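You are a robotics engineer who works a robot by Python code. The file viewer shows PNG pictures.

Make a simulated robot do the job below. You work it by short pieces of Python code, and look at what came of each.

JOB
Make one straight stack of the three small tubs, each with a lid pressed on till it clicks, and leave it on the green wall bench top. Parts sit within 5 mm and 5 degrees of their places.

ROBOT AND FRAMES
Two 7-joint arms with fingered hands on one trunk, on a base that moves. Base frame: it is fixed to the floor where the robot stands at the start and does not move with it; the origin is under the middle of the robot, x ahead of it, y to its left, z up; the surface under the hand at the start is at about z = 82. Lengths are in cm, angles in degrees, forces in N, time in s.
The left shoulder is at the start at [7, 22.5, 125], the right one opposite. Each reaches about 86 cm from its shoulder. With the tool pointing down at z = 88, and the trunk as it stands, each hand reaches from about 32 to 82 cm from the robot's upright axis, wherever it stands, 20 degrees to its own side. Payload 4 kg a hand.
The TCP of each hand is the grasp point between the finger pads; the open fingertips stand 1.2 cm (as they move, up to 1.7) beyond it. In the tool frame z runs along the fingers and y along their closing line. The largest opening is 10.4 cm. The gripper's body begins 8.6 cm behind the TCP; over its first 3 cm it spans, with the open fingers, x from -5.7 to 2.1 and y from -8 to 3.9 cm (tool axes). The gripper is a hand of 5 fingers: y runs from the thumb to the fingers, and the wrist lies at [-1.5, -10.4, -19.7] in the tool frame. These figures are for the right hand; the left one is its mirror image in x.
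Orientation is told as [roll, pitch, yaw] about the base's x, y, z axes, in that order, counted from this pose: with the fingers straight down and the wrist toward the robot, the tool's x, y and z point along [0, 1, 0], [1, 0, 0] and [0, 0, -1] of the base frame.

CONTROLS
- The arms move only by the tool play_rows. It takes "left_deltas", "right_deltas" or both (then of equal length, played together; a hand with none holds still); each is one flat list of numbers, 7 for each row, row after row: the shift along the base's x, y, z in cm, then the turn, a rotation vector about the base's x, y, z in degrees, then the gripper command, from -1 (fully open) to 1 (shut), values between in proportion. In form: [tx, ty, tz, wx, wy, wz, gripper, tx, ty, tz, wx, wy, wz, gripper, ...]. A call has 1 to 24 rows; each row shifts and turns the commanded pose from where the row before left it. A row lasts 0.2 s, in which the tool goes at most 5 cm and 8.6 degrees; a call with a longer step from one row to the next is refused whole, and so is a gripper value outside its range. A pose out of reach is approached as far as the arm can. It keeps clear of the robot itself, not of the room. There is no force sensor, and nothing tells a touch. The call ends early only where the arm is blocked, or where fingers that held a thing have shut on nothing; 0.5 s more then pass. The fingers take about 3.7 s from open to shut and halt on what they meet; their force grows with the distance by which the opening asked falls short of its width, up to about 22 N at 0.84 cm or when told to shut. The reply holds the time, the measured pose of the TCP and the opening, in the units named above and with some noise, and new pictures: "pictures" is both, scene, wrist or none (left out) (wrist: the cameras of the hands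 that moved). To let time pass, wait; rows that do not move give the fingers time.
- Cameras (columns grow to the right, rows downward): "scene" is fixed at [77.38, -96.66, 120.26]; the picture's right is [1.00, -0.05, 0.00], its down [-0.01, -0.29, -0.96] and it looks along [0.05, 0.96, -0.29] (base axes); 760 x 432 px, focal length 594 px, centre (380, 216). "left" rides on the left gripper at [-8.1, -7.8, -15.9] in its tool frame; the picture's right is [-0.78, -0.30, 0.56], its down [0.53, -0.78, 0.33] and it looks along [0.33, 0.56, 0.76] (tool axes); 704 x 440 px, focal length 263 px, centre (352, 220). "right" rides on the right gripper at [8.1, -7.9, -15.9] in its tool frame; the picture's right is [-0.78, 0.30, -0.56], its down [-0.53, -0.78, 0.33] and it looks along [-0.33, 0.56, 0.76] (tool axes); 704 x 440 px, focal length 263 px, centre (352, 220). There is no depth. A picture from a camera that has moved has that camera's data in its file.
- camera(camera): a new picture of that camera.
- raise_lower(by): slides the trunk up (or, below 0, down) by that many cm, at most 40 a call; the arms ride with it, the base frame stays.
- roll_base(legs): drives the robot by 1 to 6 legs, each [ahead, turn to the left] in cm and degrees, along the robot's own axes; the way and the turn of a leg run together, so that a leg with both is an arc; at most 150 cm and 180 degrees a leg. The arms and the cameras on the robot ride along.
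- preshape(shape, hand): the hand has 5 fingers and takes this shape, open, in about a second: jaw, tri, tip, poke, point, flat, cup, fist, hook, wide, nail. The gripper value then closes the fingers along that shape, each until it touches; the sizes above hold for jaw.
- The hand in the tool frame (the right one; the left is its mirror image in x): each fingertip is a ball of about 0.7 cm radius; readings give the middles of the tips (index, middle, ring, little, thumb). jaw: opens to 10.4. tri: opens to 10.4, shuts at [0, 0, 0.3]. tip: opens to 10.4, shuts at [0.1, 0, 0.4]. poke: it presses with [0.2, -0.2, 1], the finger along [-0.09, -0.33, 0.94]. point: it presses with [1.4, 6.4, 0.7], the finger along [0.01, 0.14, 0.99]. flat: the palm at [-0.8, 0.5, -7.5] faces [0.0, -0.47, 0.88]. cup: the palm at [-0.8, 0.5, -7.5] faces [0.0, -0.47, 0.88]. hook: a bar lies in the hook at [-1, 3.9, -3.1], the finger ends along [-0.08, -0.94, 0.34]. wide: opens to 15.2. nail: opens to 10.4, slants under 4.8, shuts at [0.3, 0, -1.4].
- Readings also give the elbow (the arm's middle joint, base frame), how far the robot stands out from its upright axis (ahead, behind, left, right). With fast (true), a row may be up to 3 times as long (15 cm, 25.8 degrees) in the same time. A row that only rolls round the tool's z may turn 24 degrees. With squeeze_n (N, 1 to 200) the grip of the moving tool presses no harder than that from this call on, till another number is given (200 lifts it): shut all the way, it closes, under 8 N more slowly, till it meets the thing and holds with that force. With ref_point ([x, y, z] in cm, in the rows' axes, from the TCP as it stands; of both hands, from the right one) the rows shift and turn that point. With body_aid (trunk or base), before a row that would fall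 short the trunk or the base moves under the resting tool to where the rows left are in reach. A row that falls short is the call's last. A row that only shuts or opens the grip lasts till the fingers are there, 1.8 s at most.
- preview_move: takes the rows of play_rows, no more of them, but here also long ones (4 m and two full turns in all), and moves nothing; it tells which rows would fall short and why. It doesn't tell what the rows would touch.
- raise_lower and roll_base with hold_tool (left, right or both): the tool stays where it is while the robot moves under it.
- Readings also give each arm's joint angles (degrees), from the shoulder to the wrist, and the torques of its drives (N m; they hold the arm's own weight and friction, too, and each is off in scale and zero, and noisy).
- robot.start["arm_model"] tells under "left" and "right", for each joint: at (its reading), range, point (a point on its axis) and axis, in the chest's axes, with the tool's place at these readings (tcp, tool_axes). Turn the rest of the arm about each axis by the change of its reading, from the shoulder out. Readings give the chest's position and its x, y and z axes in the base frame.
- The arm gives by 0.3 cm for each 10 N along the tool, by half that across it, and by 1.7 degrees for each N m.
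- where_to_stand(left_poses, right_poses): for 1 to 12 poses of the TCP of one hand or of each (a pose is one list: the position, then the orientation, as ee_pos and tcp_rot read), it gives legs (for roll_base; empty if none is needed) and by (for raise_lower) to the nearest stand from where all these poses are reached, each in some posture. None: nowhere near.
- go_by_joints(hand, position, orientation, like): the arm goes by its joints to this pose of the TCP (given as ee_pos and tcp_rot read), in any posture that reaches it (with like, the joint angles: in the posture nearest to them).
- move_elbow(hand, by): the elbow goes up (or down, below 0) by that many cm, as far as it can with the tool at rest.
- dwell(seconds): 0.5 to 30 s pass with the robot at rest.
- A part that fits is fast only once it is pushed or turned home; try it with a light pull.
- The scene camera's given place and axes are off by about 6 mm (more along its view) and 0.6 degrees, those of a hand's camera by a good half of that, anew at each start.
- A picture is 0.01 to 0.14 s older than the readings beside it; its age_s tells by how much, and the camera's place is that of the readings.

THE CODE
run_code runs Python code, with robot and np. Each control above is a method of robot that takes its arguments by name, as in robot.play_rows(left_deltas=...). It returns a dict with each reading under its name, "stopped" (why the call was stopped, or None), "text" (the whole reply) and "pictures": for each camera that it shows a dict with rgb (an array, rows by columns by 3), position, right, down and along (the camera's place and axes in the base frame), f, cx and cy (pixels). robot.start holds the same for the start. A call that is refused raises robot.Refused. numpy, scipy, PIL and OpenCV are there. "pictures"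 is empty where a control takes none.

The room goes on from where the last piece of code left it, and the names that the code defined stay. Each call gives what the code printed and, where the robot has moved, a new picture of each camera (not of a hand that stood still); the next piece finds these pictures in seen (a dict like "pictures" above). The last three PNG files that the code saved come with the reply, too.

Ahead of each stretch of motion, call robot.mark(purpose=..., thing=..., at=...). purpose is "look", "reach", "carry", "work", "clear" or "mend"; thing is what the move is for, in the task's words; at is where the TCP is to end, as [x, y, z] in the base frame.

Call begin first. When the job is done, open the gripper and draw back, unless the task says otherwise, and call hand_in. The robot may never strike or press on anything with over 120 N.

Request:
begin()

```text
The code runs in /workdir/runs/start0.
t: 0.0
left_ee_pos: [45.0, 41.28, 111.42]
left_tcp_rot: [0.1, 0.1, 0.0]
left_width: 10.36
left_shape: jaw
left_fingertips: [[-0.58, 5.78, 0.35], [1.13, 5.93, 0.47], [2.86, 5.99, 0.02], [4.31, 5.66, -1.94], [0.02, -5.81, 0.15]]
left_joint angles: [7.5, 71.5, 17.5, 121.6, 69.4, -87.5, 24.6]
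left_joint torques: [6.1, 11.26, 5.92, 2.14, -0.36, 0.69, 0.09]
left_elbow: [10.32, 54.04, 114.97]
right_ee_pos: [60.49, -8.02, 104.71]
right_tcp_rot: [-0.1, 0.2, 0.0]
right_width: 10.39
right_shape: jaw
right_fingertips: [[0.63, 5.74, 0.28], [-1.1, 5.87, 0.43], [-2.75, 5.84, -0.03], [-4.3, 5.73, -1.9], [-0.06, -5.87, 0.15]]
right_joint angles: [79.1, 29.1, -76.4, 98.0, 47.7, -84.2, 66.0]
right_joint torques: [13.87, 1.82, 6.5, -0.62, -1.03, 0.42, -0.27]
right_elbow: [36.26, -36.91, 119.43]
trunk travel left (down, up): [-74.5, 19.5]
robot x, y, heading: [-0.24, -0.11, -0.0]
stands out: [68.1, 27.0, 61.5, 43.9]
chest position: [-0.06, 0.15, 124.97]
chest axes: [[1.0, 0.0, -0.0002], [0.0, 1.0, -0.0001], [0.0002, 0.0001, 1.0]]
at 0 s; pictures: scene, right, left
```

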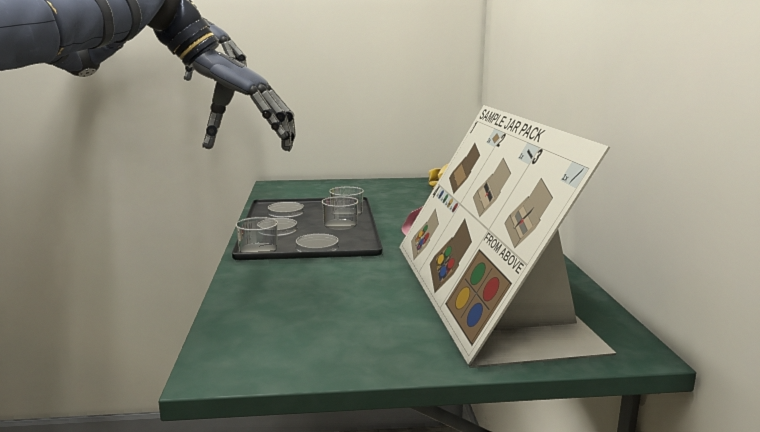

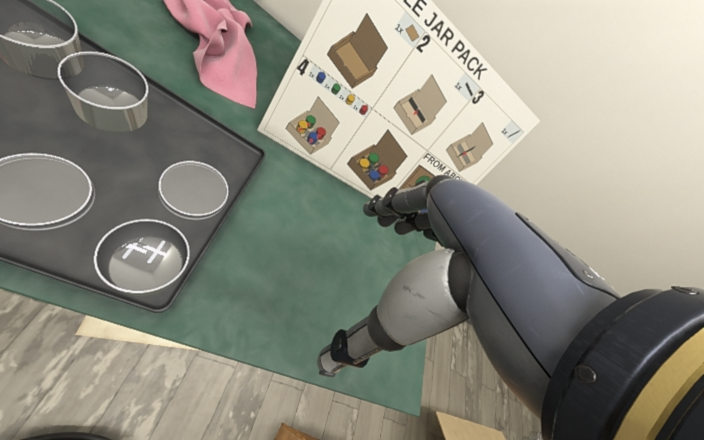

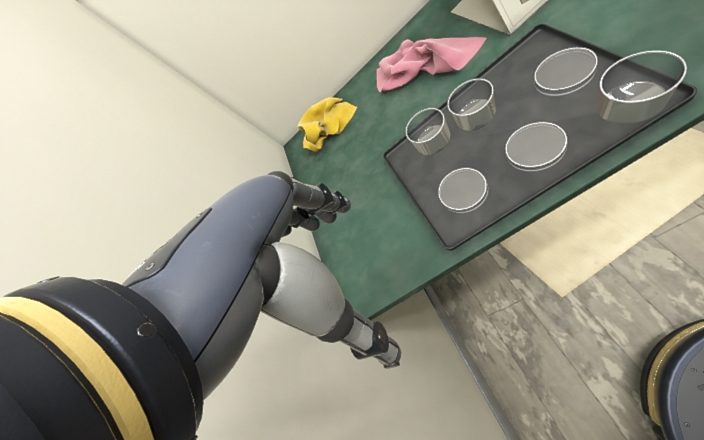

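```python
from PIL import Image
import json
S=robot.start
print(S.keys())
for k,p in S['pictures'].items():
    print(k,{a:(b if a!='rgb' else b.shape) for a,b in p.items()})
    Image.fromarray(p['rgb']).save(f'start_{k}.png')
print(S['arm_model'])
def crop(p,box,sc,name):
    im=Image.fromarray(p['rgb']).crop(box)
    im=im.resize((im.width*sc,im.height*sc),Image.BICUBIC); im.save(name)
crop(S['pictures']['scene'],(220,170,400,270),7,'a.png')
crop(S['pictures']['right'],(0,0,280,320),4,'b.png')
crop(S['pictures']['left'],(380,10,704,260),4,'c.png')
```

```text
dict_keys(['stopped', 'text', 't', 'left_ee_pos', 'left_tcp_rot', 'left_width', 'left_shape', 'left_fingertips', 'left_joint angles', 'left_joint torques', 'left_elbow', 'right_ee_pos', 'right_tcp_rot', 'right_width', 'right_shape', 'right_fingertips', 'right_joint angles', 'right_joint torques', 'right_elbow', 'trunk travel left (down, up)', 'robot x, y, heading', 'stands out', 'chest position', 'chest axes', 'pictures', 'arm_model'])
scene {'position': array([ 77.38, -96.66, 120.26]), 'right': array([ 0.9987, -0.0519,  0.    ]), 'down': array([-0.0148, -0.2854, -0.9583]), 'along': array([ 0.0497,  0.957 , -0.2858]), 'f': 593.5, 'cx': 380.0, 'cy': 216.0, 'age_s': 0.129, 'rgb': (432, 760, 3)}
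right {'position': array([ 52.84,   0.3 , 120.65]), 'right': array([ 0.296 , -0.775 ,  0.5583]), 'down': array([-0.777 , -0.5353, -0.3312]), 'along': array([ 0.5555, -0.3358, -0.7607]), 'f': 262.8, 'cx': 352.0, 'cy': 220.0, 'age_s': 0.118, 'rgb': (440, 704, 3)}
left {'position': array([ 37.2 ,  33.25, 127.32]), 'right': array([-0.2968, -0.7754, -0.5575]), 'down': array([-0.7766,  0.5357, -0.3316]), 'along': array([ 0.5558,  0.3344, -0.7611]), 'f': 262.8, 'cx': 352.0, 'cy': 220.0, 'age_s': 0.135, 'rgb': (440, 704, 3)}
{'left': {'at': [7.51, 71.46, 17.52, 121.61, 69.39, -87.53, 24.58], 'range': [[-66.0, 170.0], [-23.0, 147.0], [-147.0, 147.0], [2.0, 144.0], [-164.0, 164.0], [-115.0, 115.0], [-172.0, 172.0]], 'point': [[6.98, 15.48, 0.01], [6.98, 22.48, 0.01], [7.39, 31.87, -3.11], [10.17, 53.96, -9.57], [18.65, 51.56, -4.6], [34.49, 42.8, 6.2], [37.8, 42.8, 1.81]], 'axis': [[0.0, -1.0, -0.0001], [0.9914, 0.0, 0.1309], [-0.0416, -0.9481, 0.3151], [0.4167, -0.3031, -0.857], [-0.7515, 0.4155, -0.5124], [-0.3321, -0.9094, -0.2505], [-0.6019, -0.0001, 0.7985]], 'slides': [False, False, False, False, False, False, False], 'tcp': [44.94, 41.3, -13.52], 'tool_axes': [[-0.0001, 1.0, 0.0], [1.0, 0.0001, 0.0002], [0.0002, 0.0, -1.0]]}, 'right': {'at': [79.05, 29.1, -76.41, 97.99, 47.73, -84.22, 66.0], 'range': [[-66.0, 170.0], [-23.0, 147.0], [-147.0, 147.0], [2.0, 144.0], [-164.0, 164.0], [-115.0, 115.0], [-172.0, 172.0]], 'point': [[6.98, -15.52, 0.01], [6.98, -22.52, 0.0], [15.47, -27.33, -1.64], [36.31, -36.86, -5.19], [41.96, -28.58, -3.86], [50.07, -9.42, -0.43], [53.37, -9.42, -4.82]], 'axis': [[0.0, -1.0, -0.0001], [-0.1897, 0.0001, -0.9818], [0.8579, -0.4862, -0.1658], [0.0722, -0.2054, 0.976], [0.3844, 0.9087, 0.1628], [0.7297, -0.4071, 0.5494], [0.6014, -0.0004, -0.799]],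 'slides': [False, False, False, False, False, False, False], 'tcp': [60.5, -7.93, -20.16], 'tool_axes': [[0.0005, 1.0, -0.0001], [1.0, -0.0005, -0.0005], [-0.0005, -0.0001, -1.0]]}}
at 0 s; pictures: a.png, b.png, c.png
```

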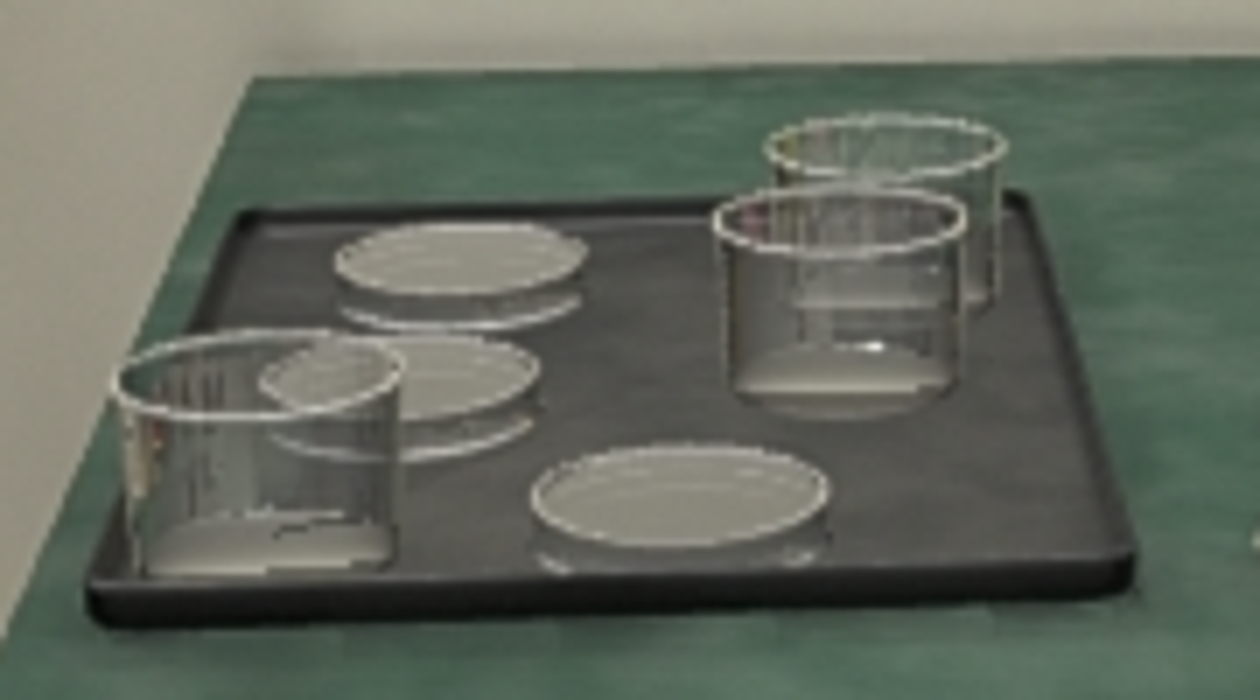

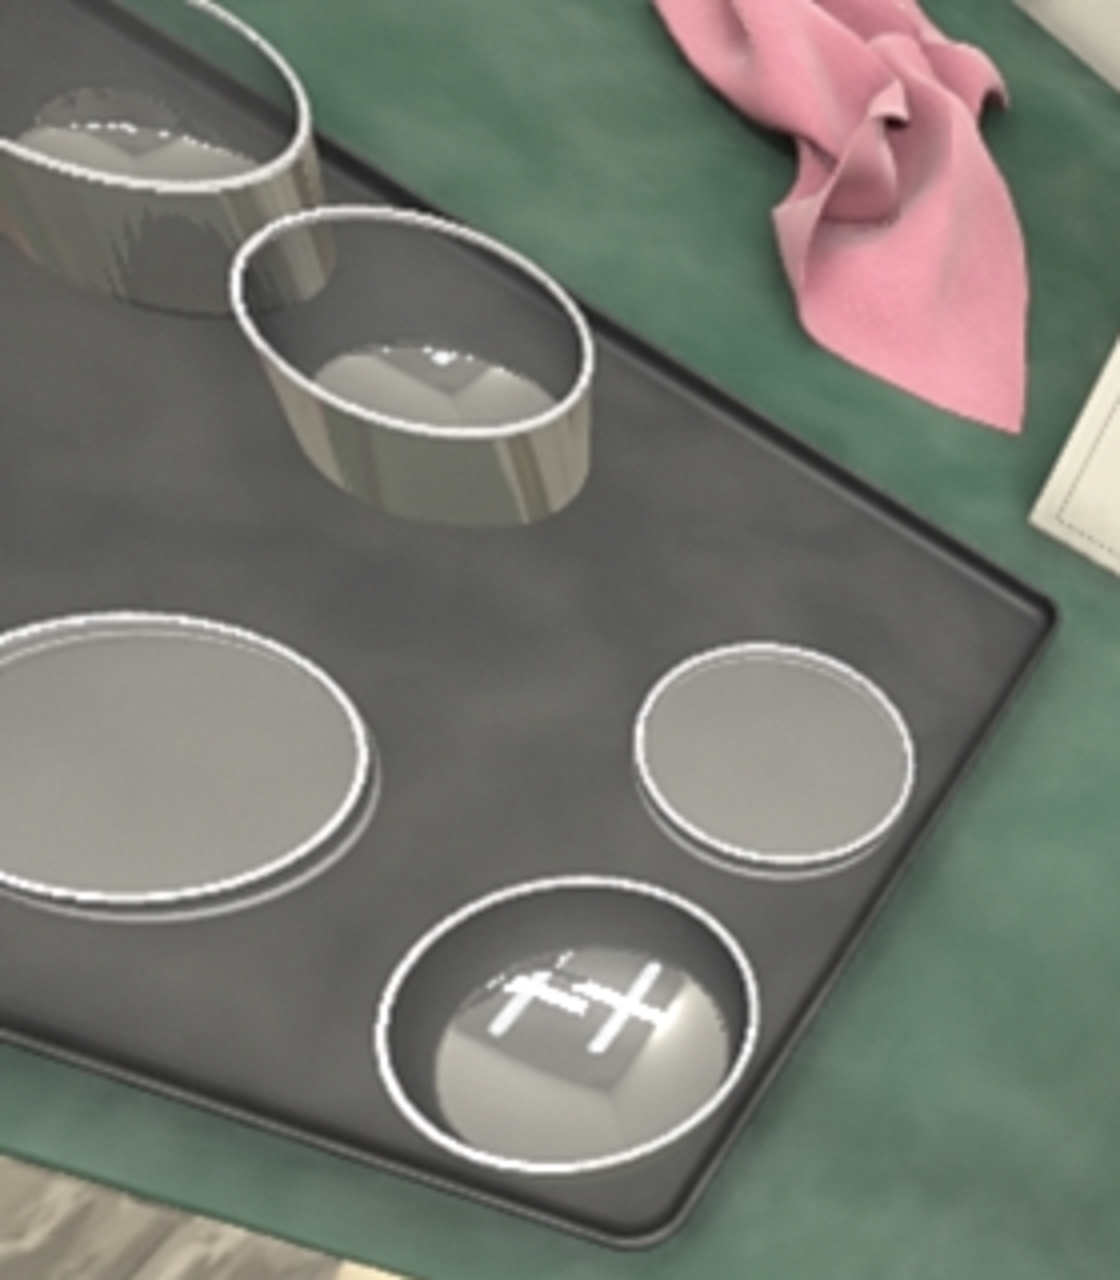

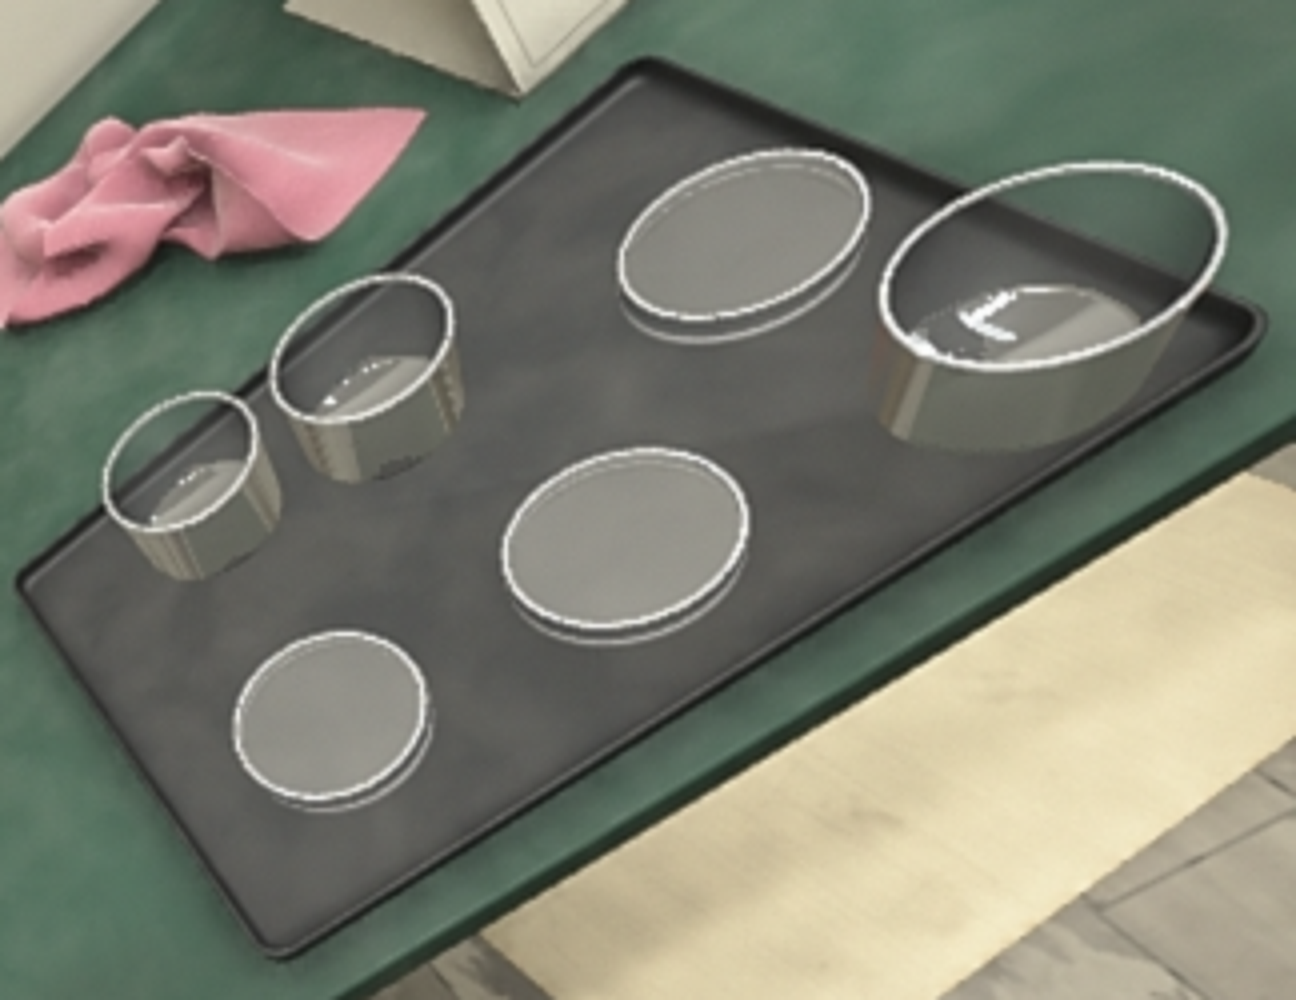

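```python
import cv2
from scipy.optimize import least_squares
from scipy.ndimage import map_coordinates, gaussian_filter
from scipy.spatial.transform import Rotation as Rot
def proj(p,X):
    X=np.atleast_2d(X)-p['position']
    z=X@p['along']
    return np.stack([p['cx']+p['f']*(X@p['right'])/z,p['cy']+p['f']*(X@p['down'])/z],1)
def ray(p,uv):
    uv=np.atleast_2d(np.array(uv,float))
    d=p['along'][None]+((uv[:,0]-p['cx'])/p['f'])[:,None]*p['right'][None]+((uv[:,1]-p['cy'])/p['f'])[:,None]*p['down'][None]
    return d/np.linalg.norm(d,axis=1)[:,None]
def onz(p,uv,z):
    d=ray(p,uv); t=(z-p['position'][2])/d[:,2]
    return p['position']+d*t[:,None]
def tri(lst):
    A=np.zeros((3,3));b=np.zeros(3)
    for p,uv in lst:
        d=ray(p,uv)[0];M=np.eye(3)-np.outer(d,d);A+=M;b+=M@p['position']
    X=np.linalg.solve(A,b)
    return X,[np.round(proj(p,X)[0]-uv,1) for p,uv in lst]
P0=S['pictures']; sc,r0,l0=P0['scene'],P0['right'],P0['left']
cs=lambda u,v:(220+u/7,170+v/7)
cr=lambda u,v:(u/4,v/4)
cl=lambda u,v:(380+u/4,10+v/4)
feat={'T1':[(sc,cs(259,373)),(r0,cr(567,1022)),(l0,cl(1052,265))],
'T2':[(sc,cs(840,222)),(r0,cr(412,320)),(l0,cl(363,348))],
'T3':[(sc,cs(886,148)),(l0,cl(181,461))],
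'L1':[(sc,cs(681,495)),(r0,cr(775,752)),(l0,cl(745,235))],
'L2':[(sc,cs(400,377)),(l0,cl(626,538))],
'L3':[(sc,cs(461,258)),(l0,cl(331,714))],
'c_nr':[(sc,cs(88,588)),(r0,cr(660,1240)),(l0,cl(1266,320))],
'c_fr':[(sc,cs(1137,548)),(r0,cr(1057,608)),(l0,cl(645,58))],
'c_fl':[(sc,cs(1022,192)),(l0,cl(17,578))],
'c_nl':[(sc,cs(243,210)),(l0,cl(277,957))],
'cloth':[(r0,cr(1018,433)),(l0,cl(427,112))],
'sign':[(sc,(400,247)),(r0,cr(1031,521)),(l0,cl(521,95))],
}
for k,v in feat.items():
    X,e=tri(v);print(k,np.round(X,2),e)
```

```text
T1 [59.25  6.21 87.96] [array([-7.3,  3.1]), array([ 2.2, -8.8]), array([-2.9, -3.3])]
T2 [74.25 20.95 87.53] [array([-5. ,  3.8]), array([ 3.6, -5.8]), array([-2.3, -1.6])]
T3 [75.93 29.63 87.67] [array([-3.1,  3. ]), array([-3.4, -3.5])]
L1 [70.09  7.43 83.87] [array([-5.9,  3.8]), array([ 1.7, -5.6]), array([-2.1, -2.4])]
L2 [61.66 18.47 84.07] [array([-4.6,  2.3]), array([-5.5, -4. ])]
L3 [62.13 30.91 84.03] [array([-4.3,  2.6]), array([-4.8, -4.3])]
c_nr [55.72  1.8  83.86] [array([-5.8,  2.7]), array([-1.4, -7.4]), array([ 0.4, -4.5])]
c_fr [82.06  3.2  83.49] [array([-5.3,  4.9]), array([ 1.1, -4.2]), array([-1.8, -2.8])]
c_fl [80.44 39.72 83.45] [array([-2.9,  3. ]), array([-3.1, -3.1])]
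c_nl [54.02 38.23 83.82] [array([-4.8,  2.1]), array([-5.5, -5.2])]
cloth [89.9   8.87 81.38] [array([ 0.3, -0.8]), array([0.5, 0.5])]
sign [85.78  6.35 82.63] [array([-3.6,  4.3]), array([ 0.2, -4.7]), array([ 0.1, -2.3])]
at 0 s; pictures: none, as the robot has not moved
```

```python
def gray(p): return p['rgb'].astype(float).mean(2)
def fit_ell(pts):
    (cx,cy),(a,b),ang=cv2.fitEllipse(np.array(pts,np.float32))
    return cx,cy,a/2,b/2,np.radians(ang)
def ell_pts(e,n=120):
    cx,cy,a,b,t=e; s=np.linspace(0,2*np.pi,n,endpoint=False)
    R=np.array([[np.cos(t),-np.sin(t)],[np.sin(t),np.cos(t)]])
    P=(R@np.stack([a*np.cos(s),b*np.sin(s)])).T+[cx,cy]
    N=(R@np.stack([b*np.cos(s),a*np.sin(s)])).T; N/=np.linalg.norm(N,axis=1)[:,None]
    return P,N
def ridge(g,P,N,w=3,minc=15):
    ts=np.arange(-w,w+.01,0.1); out=[]
    for p,n in zip(P,N):
        if not(3<p[0]<g.shape[1]-4 and 3<p[1]<g.shape[0]-4): continue
        f=lambda t: map_coordinates(g,[p[1]+t*n[1],p[0]+t*n[0]],order=1,mode='nearest')
        v=(f(ts-.4)+f(ts)+f(ts+.4))/3; r=v-np.maximum(f(ts-2),f(ts+2))*.5-(f(ts-2)+f(ts+2))*.25
        i=np.argmax(r)
        if 0<i<len(ts)-1 and r[i]>minc: out.append(p+ts[i]*n)
    return np.array(out)
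def trace(p,init,w=3):
    g=gaussian_filter(gray(p),0.5); e=fit_ell(init)
    for ww in (w,2,1.5):
        P,N=ell_pts(e); pts=ridge(g,P,N,ww); e=fit_ell(pts)
    return pts
init={
('right','T1'):[cr(*q) for q in [(380,1040),(450,920),(590,880),(720,925),(755,1010),(690,1120),(550,1168),(430,1130)]],
('right','T2'):[cr(*q) for q in [(236,290),(270,230),(360,210),(500,245),(588,350),(560,410),(470,432),(320,395)]],
('right','T3'):[cr(*q) for q in [(0,145),(90,175),(190,187),(280,160),(305,115),(270,50),(195,0)]],
('right','L1'):[cr(*q) for q in [(638,740),(680,670),(765,646),(870,685),(911,765),(875,835),(790,861),(680,820)]],
('right','L2'):[cr(*q) for q in [(0,635),(130,614),(280,650),(364,755),(300,850),(130,900),(0,882)]],
('left','T1'):[cl(*q) for q in [(883,295),(950,210),(1100,165),(1195,185),(1222,235),(1150,325),(990,367),(910,345)]],
('left','T2'):[cl(*q) for q in [(274,380),(310,305),(400,274),(452,320),(410,390),(320,422)]],
('left','T3'):[cl(*q) for q in [(106,490),(140,420),(210,394),(255,440),(220,505),(150,530)]],
('left','L1'):[cl(*q) for q in [(621,270),(680,185),(800,151),(868,200),(810,280),(690,318)]],
('left','L2'):[cl(*q) for q in [(505,555),(550,480),(650,451),(747,520),(700,595),(600,627)]],
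('left','L3'):[cl(*q) for q in [(236,725),(270,660),(350,632),(427,700),(390,770),(310,798)]],
('scene','T1'):[cs(*q) for q in [(115,383),(170,345),(290,331),(403,365),(350,402),(220,415)]],
('scene','T2'):[cs(*q) for q in [(715,224),(770,195),(860,188),(965,217),(910,246),(810,253)]],
('scene','T3'):[cs(*q) for q in [(767,150),(820,123),(900,117),(1005,146),(950,175),(860,181)]],
('scene','L1'):[cs(*q) for q in [(533,497),(590,458),(700,446),(829,490),(770,535),(660,547)]],
('scene','L3'):[cs(*q) for q in [(336,263),(390,232),(480,223),(587,255),(530,285),(430,295)]],
}
rims={}
for (c,k),v in init.items():
    rims[c,k]=trace(P0[c],np.array(v)-.5,w=2 if c=='scene' else 3); print(c,k,len(rims[c,k]))
def show(p,box,s,name,ptsl=(),cols=None):
    im=np.array(Image.fromarray(p['rgb']).crop(box).resize(((box[2]-box[0])*s,(box[3]-box[1])*s),Image.BICUBIC))
    for i,pts in enumerate(ptsl):
        col=(255,0,0) if cols is None else cols[i]
        for q in np.atleast_2d(pts):
            cv2.circle(im,(int((q[0]+.5-box[0])*s),int((q[1]+.5-box[1])*s)),1,col,-1)
    Image.fromarray(im).save(name)
show(sc,(220,170,400,270),7,'a.png',[v for (c,k),v in rims.items() if c=='scene'])
show(r0,(0,0,280,320),4,'b.png',[v for (c,k),v in rims.items() if c=='right'])
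show(l0,(380,10,704,260),4,'c.png',[v for (c,k),v in rims.items() if c=='left'])
for k,v in feat.items():
    v=[a for a in v if a[0] is not sc]
    if len(v)>1: X,e=tri(v);print(k,np.round(X,2),e)
```

```text
right T1 120
right T2 120
right T3 53
right L1 120
right L2 79
left T1 120
left T2 120
left T3 120
left L1 120
left L2 120
left L3 120
scene T1 107
scene T2 114
scene T3 115
scene L1 75
scene L3 65
T1 [58.69  6.   87.48] [array([ 0.5, -2. ]), array([2. , 0.5])]
T2 [73.59 20.82 87.37] [array([ 0.3, -1.1]), array([0.6, 0.5])]
L1 [69.63  7.27 83.41] [array([ 0.3, -1. ]), array([0.9, 0.4])]
c_nr [55.43  1.38 82.78] [array([ 0.5, -2.5]), array([3. , 0.4])]
c_fr [81.8   3.02 82.82] [array([ 0.1, -0.3]), array([0.3, 0.2])]
cloth [89.9   8.87 81.38] [array([ 0.3, -0.8]), array([0.5, 0.5])]
sign [86.04  6.13 81.62] [array([ 0.5, -1.3]), array([0.9, 0.8])]
at 0 s; pictures: a.png, b.png, c.png
```

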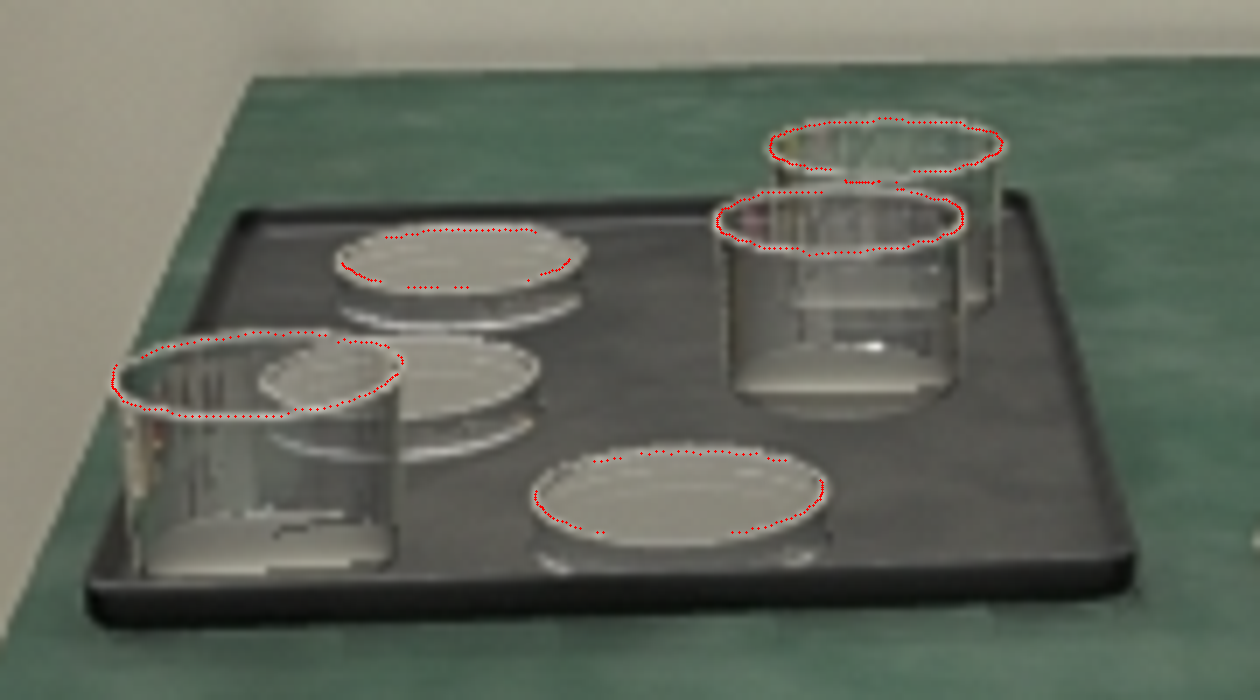

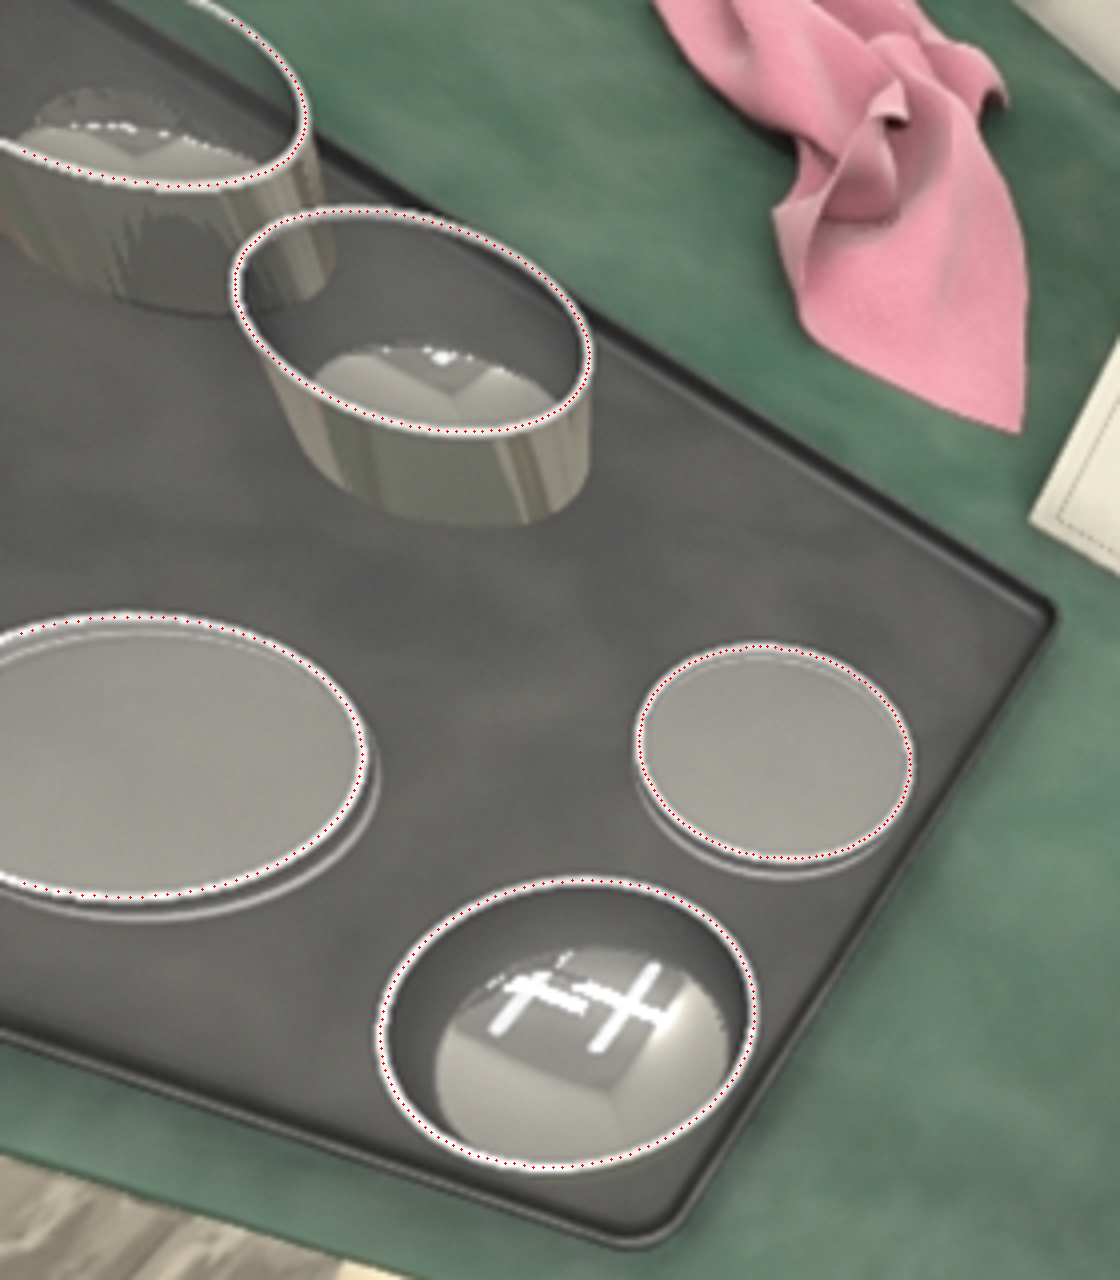

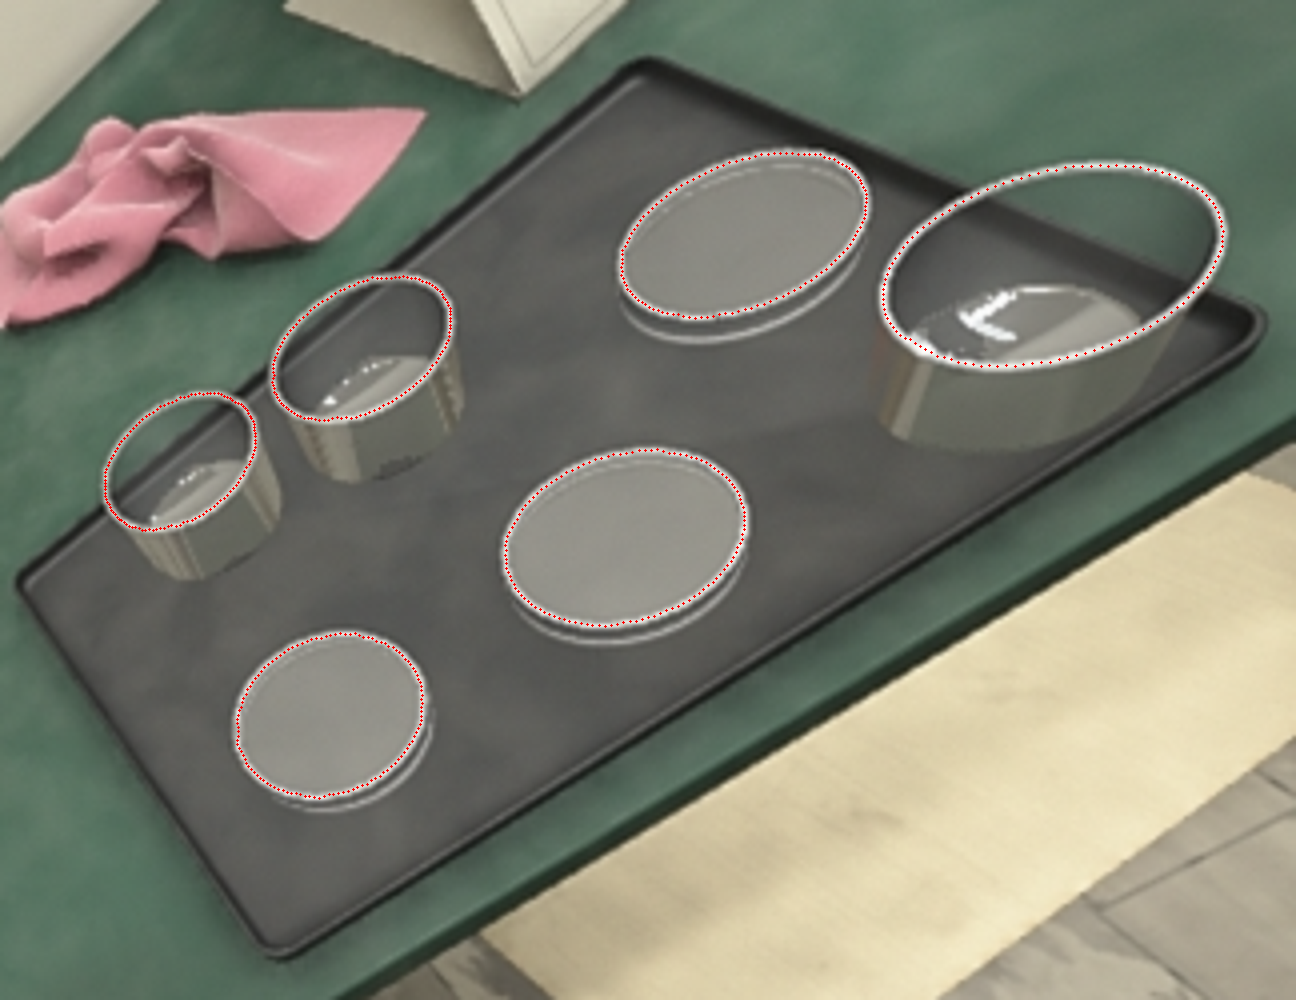

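```python
def snap(cam,n=6,verbose=False):
    rs=[robot.camera(camera=cam) for i in range(n)]
    ps=[r['pictures'][cam] for r in rs]
    p=dict(ps[0]); p['rgb']=np.clip(np.mean([q['rgb'] for q in ps],0).round(),0,255).astype(np.uint8)
    for k in('position','right','down','along'):
        p[k]=np.mean([q[k] for q in ps],0)
        if verbose: print(cam,k,p[k],np.std([q[k] for q in ps],0))
    if verbose: print(rs[0]['text'])
    return p
A={c:snap(c,6,True) for c in('scene','right','left')}
crop(A['scene'],(220,170,400,270),7,'a.png')
crop(A['scene'],(150,20,330,170),6,'b.png')
```

```text
scene position [ 77.38 -96.66 120.26] [0.00000000e+00 1.42108547e-14 0.00000000e+00]
scene right [ 0.9987 -0.0519  0.    ] [0. 0. 0.]
scene down [-0.0148 -0.2854 -0.9583] [1.73472348e-18 5.55111512e-17 0.00000000e+00]
scene along [ 0.0497  0.957  -0.2858] [0. 0. 0.]
taken
right position [ 52.84   0.3  120.65] [7.10542736e-15 0.00000000e+00 1.42108547e-14]
right right [ 0.296  -0.775   0.5583] [0. 0. 0.]
right down [-0.777  -0.5353 -0.3312] [0. 0. 0.]
right along [ 0.5555 -0.3358 -0.7607] [0.00000000e+00 5.55111512e-17 0.00000000e+00]
taken
left position [ 37.2   33.25 127.32] [7.10542736e-15 0.00000000e+00 1.42108547e-14]
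left right [-0.2968 -0.7754 -0.5575] [0. 0. 0.]
left down [-0.7766  0.5357 -0.3316] [1.11022302e-16 0.00000000e+00 5.55111512e-17]
left along [ 0.5558  0.3344 -0.7611] [0. 0. 0.]
taken
at 0 s; pictures: a.png, b.png
```

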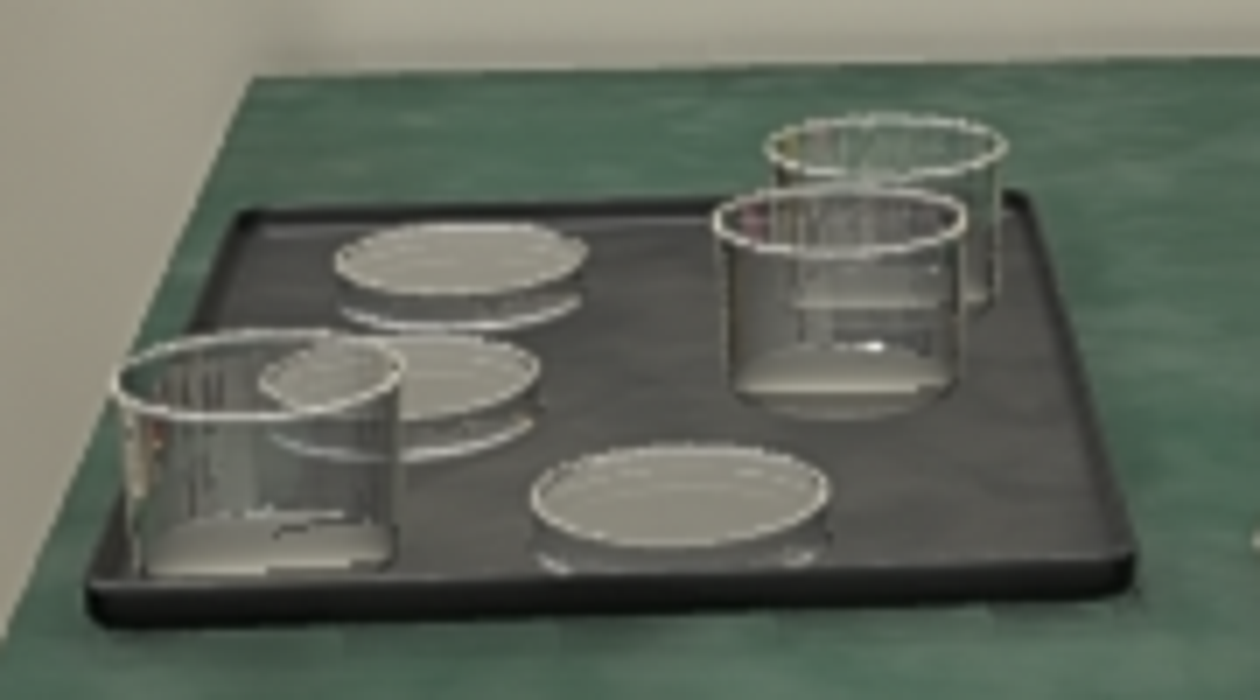

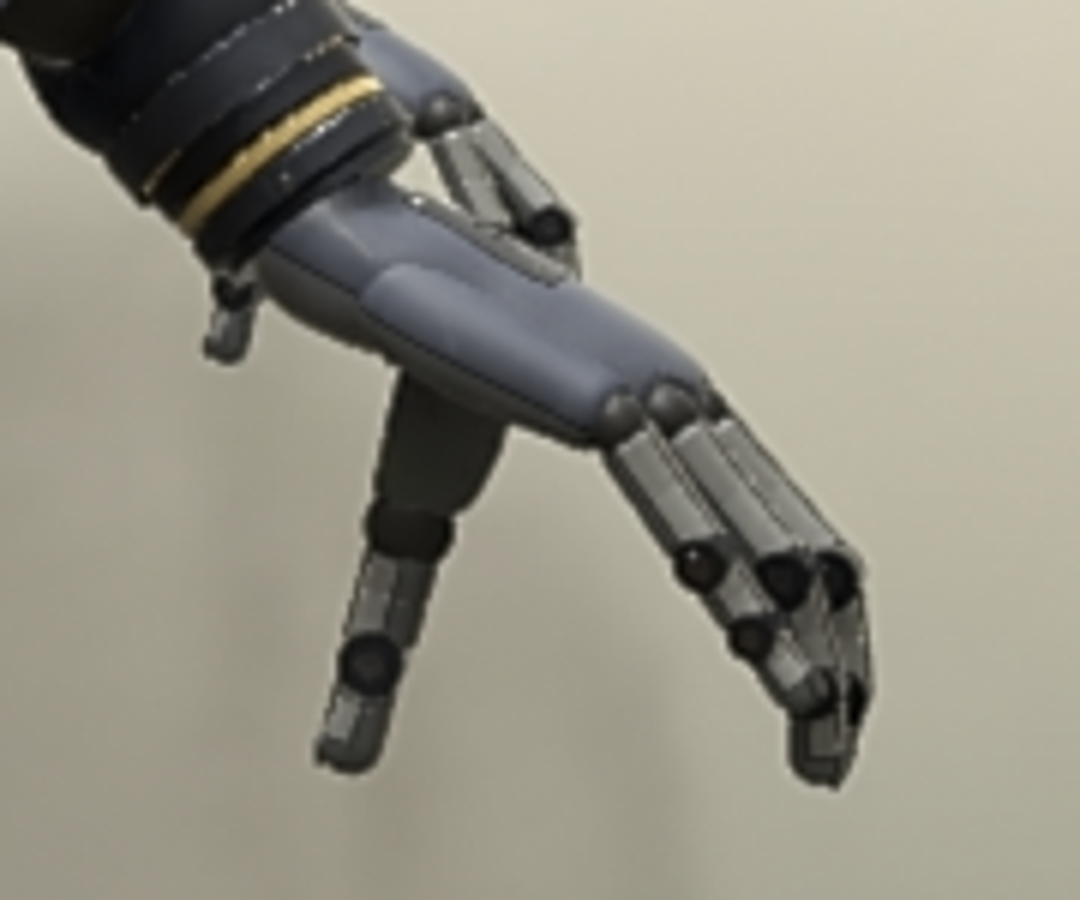

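```python
CAL={c:np.zeros(6) for c in('scene','right','left')}
def corr(p,c,cal=None):
    v=(CAL if cal is None else cal)[c]
    R=np.stack([p['right'],p['down'],p['along']],1)
    U,_,Vt=np.linalg.svd(R); R=U@Vt
    R2=R@Rot.from_rotvec(np.radians(v[3:])).as_matrix()
    q=dict(p); q['position']=p['position']+R@v[:3]; q['right'],q['down'],q['along']=R2.T
    q['cx']=p['cx']-.5;q['cy']=p['cy']-.5   # works in pixel indices
    return q
def circ(c,r,n=90,nrm=None):
    s=np.linspace(0,2*np.pi,n,endpoint=False)
    P=r*np.stack([np.cos(s),np.sin(s),0*s],1)
    if nrm is not None: P[:,2]=P[:,0]*nrm[0]+P[:,1]*nrm[1]
    return np.array(c)+P
def cres(q,pts,c,r):
    X=onz(q,pts,c[2]); d=X-c; d/=np.linalg.norm(d,axis=1)[:,None]
    Y=c+d*r; T=np.stack([-d[:,1],d[:,0],0*d[:,0]],1)
    a=proj(q,Y); t=proj(q,Y+.01*T)-a; t/=np.linalg.norm(t,axis=1)[:,None]
    e=pts-a
    return e[:,0]*t[:,1]-e[:,1]*t[:,0]
OBS=[(c,P0[c],k,v) for (c,k),v in rims.items() if not(c=='scene' and k[0]=='L')]
POS={'T1':[58.7,6],'T2':[73.6,20.8],'T3':[75.3,29.6],'L1':[69.6,7.3],'L2':[61,18.4],'L3':[61.5,30.9]}
ZG={'T':87.4,'L':83.4}; RG={'T':3.7,'L':3.9}
ZOF={k:k[0] for k in POS}
PT={k:[( {id(sc):'scene',id(r0):'right',id(l0):'left'}[id(p)],p,np.array(uv)-.5) for p,uv in feat[k]] for k in('cloth','sign','c_fr')}
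FIX=[]  # (cam,p,uv,X,sigma)
def bundle(verbose=True):
    ks=list(POS);zs=list(ZG);rs=list(RG);cs_=list(CAL);pk=list(PT)
    x0=np.concatenate([np.concatenate([CAL[c] for c in cs_]),np.ravel([POS[k] for k in ks]),[ZG[k] for k in zs],[RG[k] for k in rs]]+[tri([(corr(p,c),uv) for c,p,uv in PT[k]])[0] for k in pk])
    def un(x):
        cal={c:x[6*i:6*i+6] for i,c in enumerate(cs_)};o=18
        pos={k:x[o+2*i:o+2*i+2] for i,k in enumerate(ks)};o+=2*len(ks)
        z={k:x[o+i] for i,k in enumerate(zs)};o+=len(zs)
        r={k:x[o+i] for i,k in enumerate(rs)};o+=len(rs)
        pt={k:x[o+3*i:o+3*i+3] for i,k in enumerate(pk)}
        return cal,pos,z,r,pt
    def f(x,rep=False):
        cal,pos,z,r,pt=un(x);R=[]
        for c,p,k,pts in OBS:
            e=cres(corr(p,c,cal),pts,np.r_[pos[k],z[ZOF[k]]],r[k[0]])
            if rep: print(c,k,len(e),np.round([e.mean(),e.std()],2))
            R.append(e/0.3*np.sqrt(10/120))
        for k in pk:
            for c,p,uv in PT[k]: R.append((proj(corr(p,c,cal),pt[k])[0]-uv)/1.0)
        for c,p,uv,X,s in FIX:
            e=proj(corr(p,c,cal),X)[0]-uv;R.append(e/s)
            if rep: print('fix',c,np.round(e,2))
        R.append(cal['scene']/np.array([.6,.6,1,.6,.6,.6]))
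        for c in('left','right'): R.append(cal[c]/np.array([.3,.3,.4,.35,.35,.35]))
        return np.concatenate(R)
    s=least_squares(f,x0,loss='soft_l1',f_scale=2.)
    cal,pos,z,r,pt=un(s.x); sd=un(np.sqrt(np.diag(np.linalg.inv(s.jac.T@s.jac))))
    if verbose: f(s.x,True)
    CAL.update(cal);POS.update(pos);ZG.update(z);RG.update(r)
    for d,e in zip((cal,pos,z,r,pt),sd):
        for k in d: print(k,np.round(d[k],2),'+-',np.round(e[k],2))
def toolR(rot): return Rot.from_euler('xyz',rot,degrees=True).as_matrix()@np.array([[0,1,0],[1,0,0],[0,0,-1.]])
def tips(r,h): return np.array(r[h+'_ee_pos'])+np.array(r[h+'_fingertips'])@toolR(r[h+'_tcp_rot']).T
bundle()
show(A['scene'],(150,20,330,170),6,'a.png',[proj(corr(sc,'scene'),tips(S,h)) for h in('left','right')])
show(A['right'],(300,160,480,400),5,'b.png',[proj(corr(r0,'right'),tips(S,'right'))])
show(A['left'],(260,160,440,400),5,'c.png',[proj(corr(l0,'left'),tips(S,'left'))])
```

```text
right T1 120 [0.03 0.11]
right T2 120 [0.11 0.16]
right T3 53 [-0.07  0.13]
right L1 120 [-0.05  0.14]
right L2 79 [-0.03  0.16]
left T1 120 [0.05 0.18]
left T2 120 [0.06 0.16]
left T3 120 [0.04 0.16]
left L1 120 [-0.02  0.17]
left L2 120 [-0.    0.16]
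left L3 120 [0.13 0.15]
scene T1 107 [-1.93  4.56]
scene T2 114 [-1.17  3.83]
scene T3 115 [-0.73  3.25]
scene [-0.81 -1.2   0.56 -0.8  -0.16 -0.94] +- [0.62 0.68 0.89 0.25 0.31 0.35]
right [ 0.35  0.08  0.32  0.34 -0.22 -0.02] +- [0.31 0.24 0.34 0.19 0.21 0.2 ]
left [-0.09  0.43 -0.67 -0.09 -0.2  -0.02] +- [0.26 0.33 0.34 0.18 0.16 0.19]
T1 [59.19  5.6 ] +- [0.32 0.27]
T2 [74.39 20.89] +- [0.4  0.29]
T3 [75.6  29.84] +- [0.42 0.33]
L1 [70.32  7.02] +- [0.38 0.28]
L2 [61.16 18.12] +- [0.33 0.27]
L3 [61.43 31.04] +- [0.34 0.31]
T 86.59 +- 0.48
L 82.59 +- 0.52
T 3.81 +- 0.04
L 3.99 +- 0.04
cloth [90.    8.86 81.35] +- [0.65 0.34 0.63]
sign [85.39  6.35 82.59] +- [0.46 0.36 0.56]
c_fr [81.73  3.08 83.37] +- [0.46 0.33 0.57]
at 0 s; pictures: a.png, b.png, c.png
```

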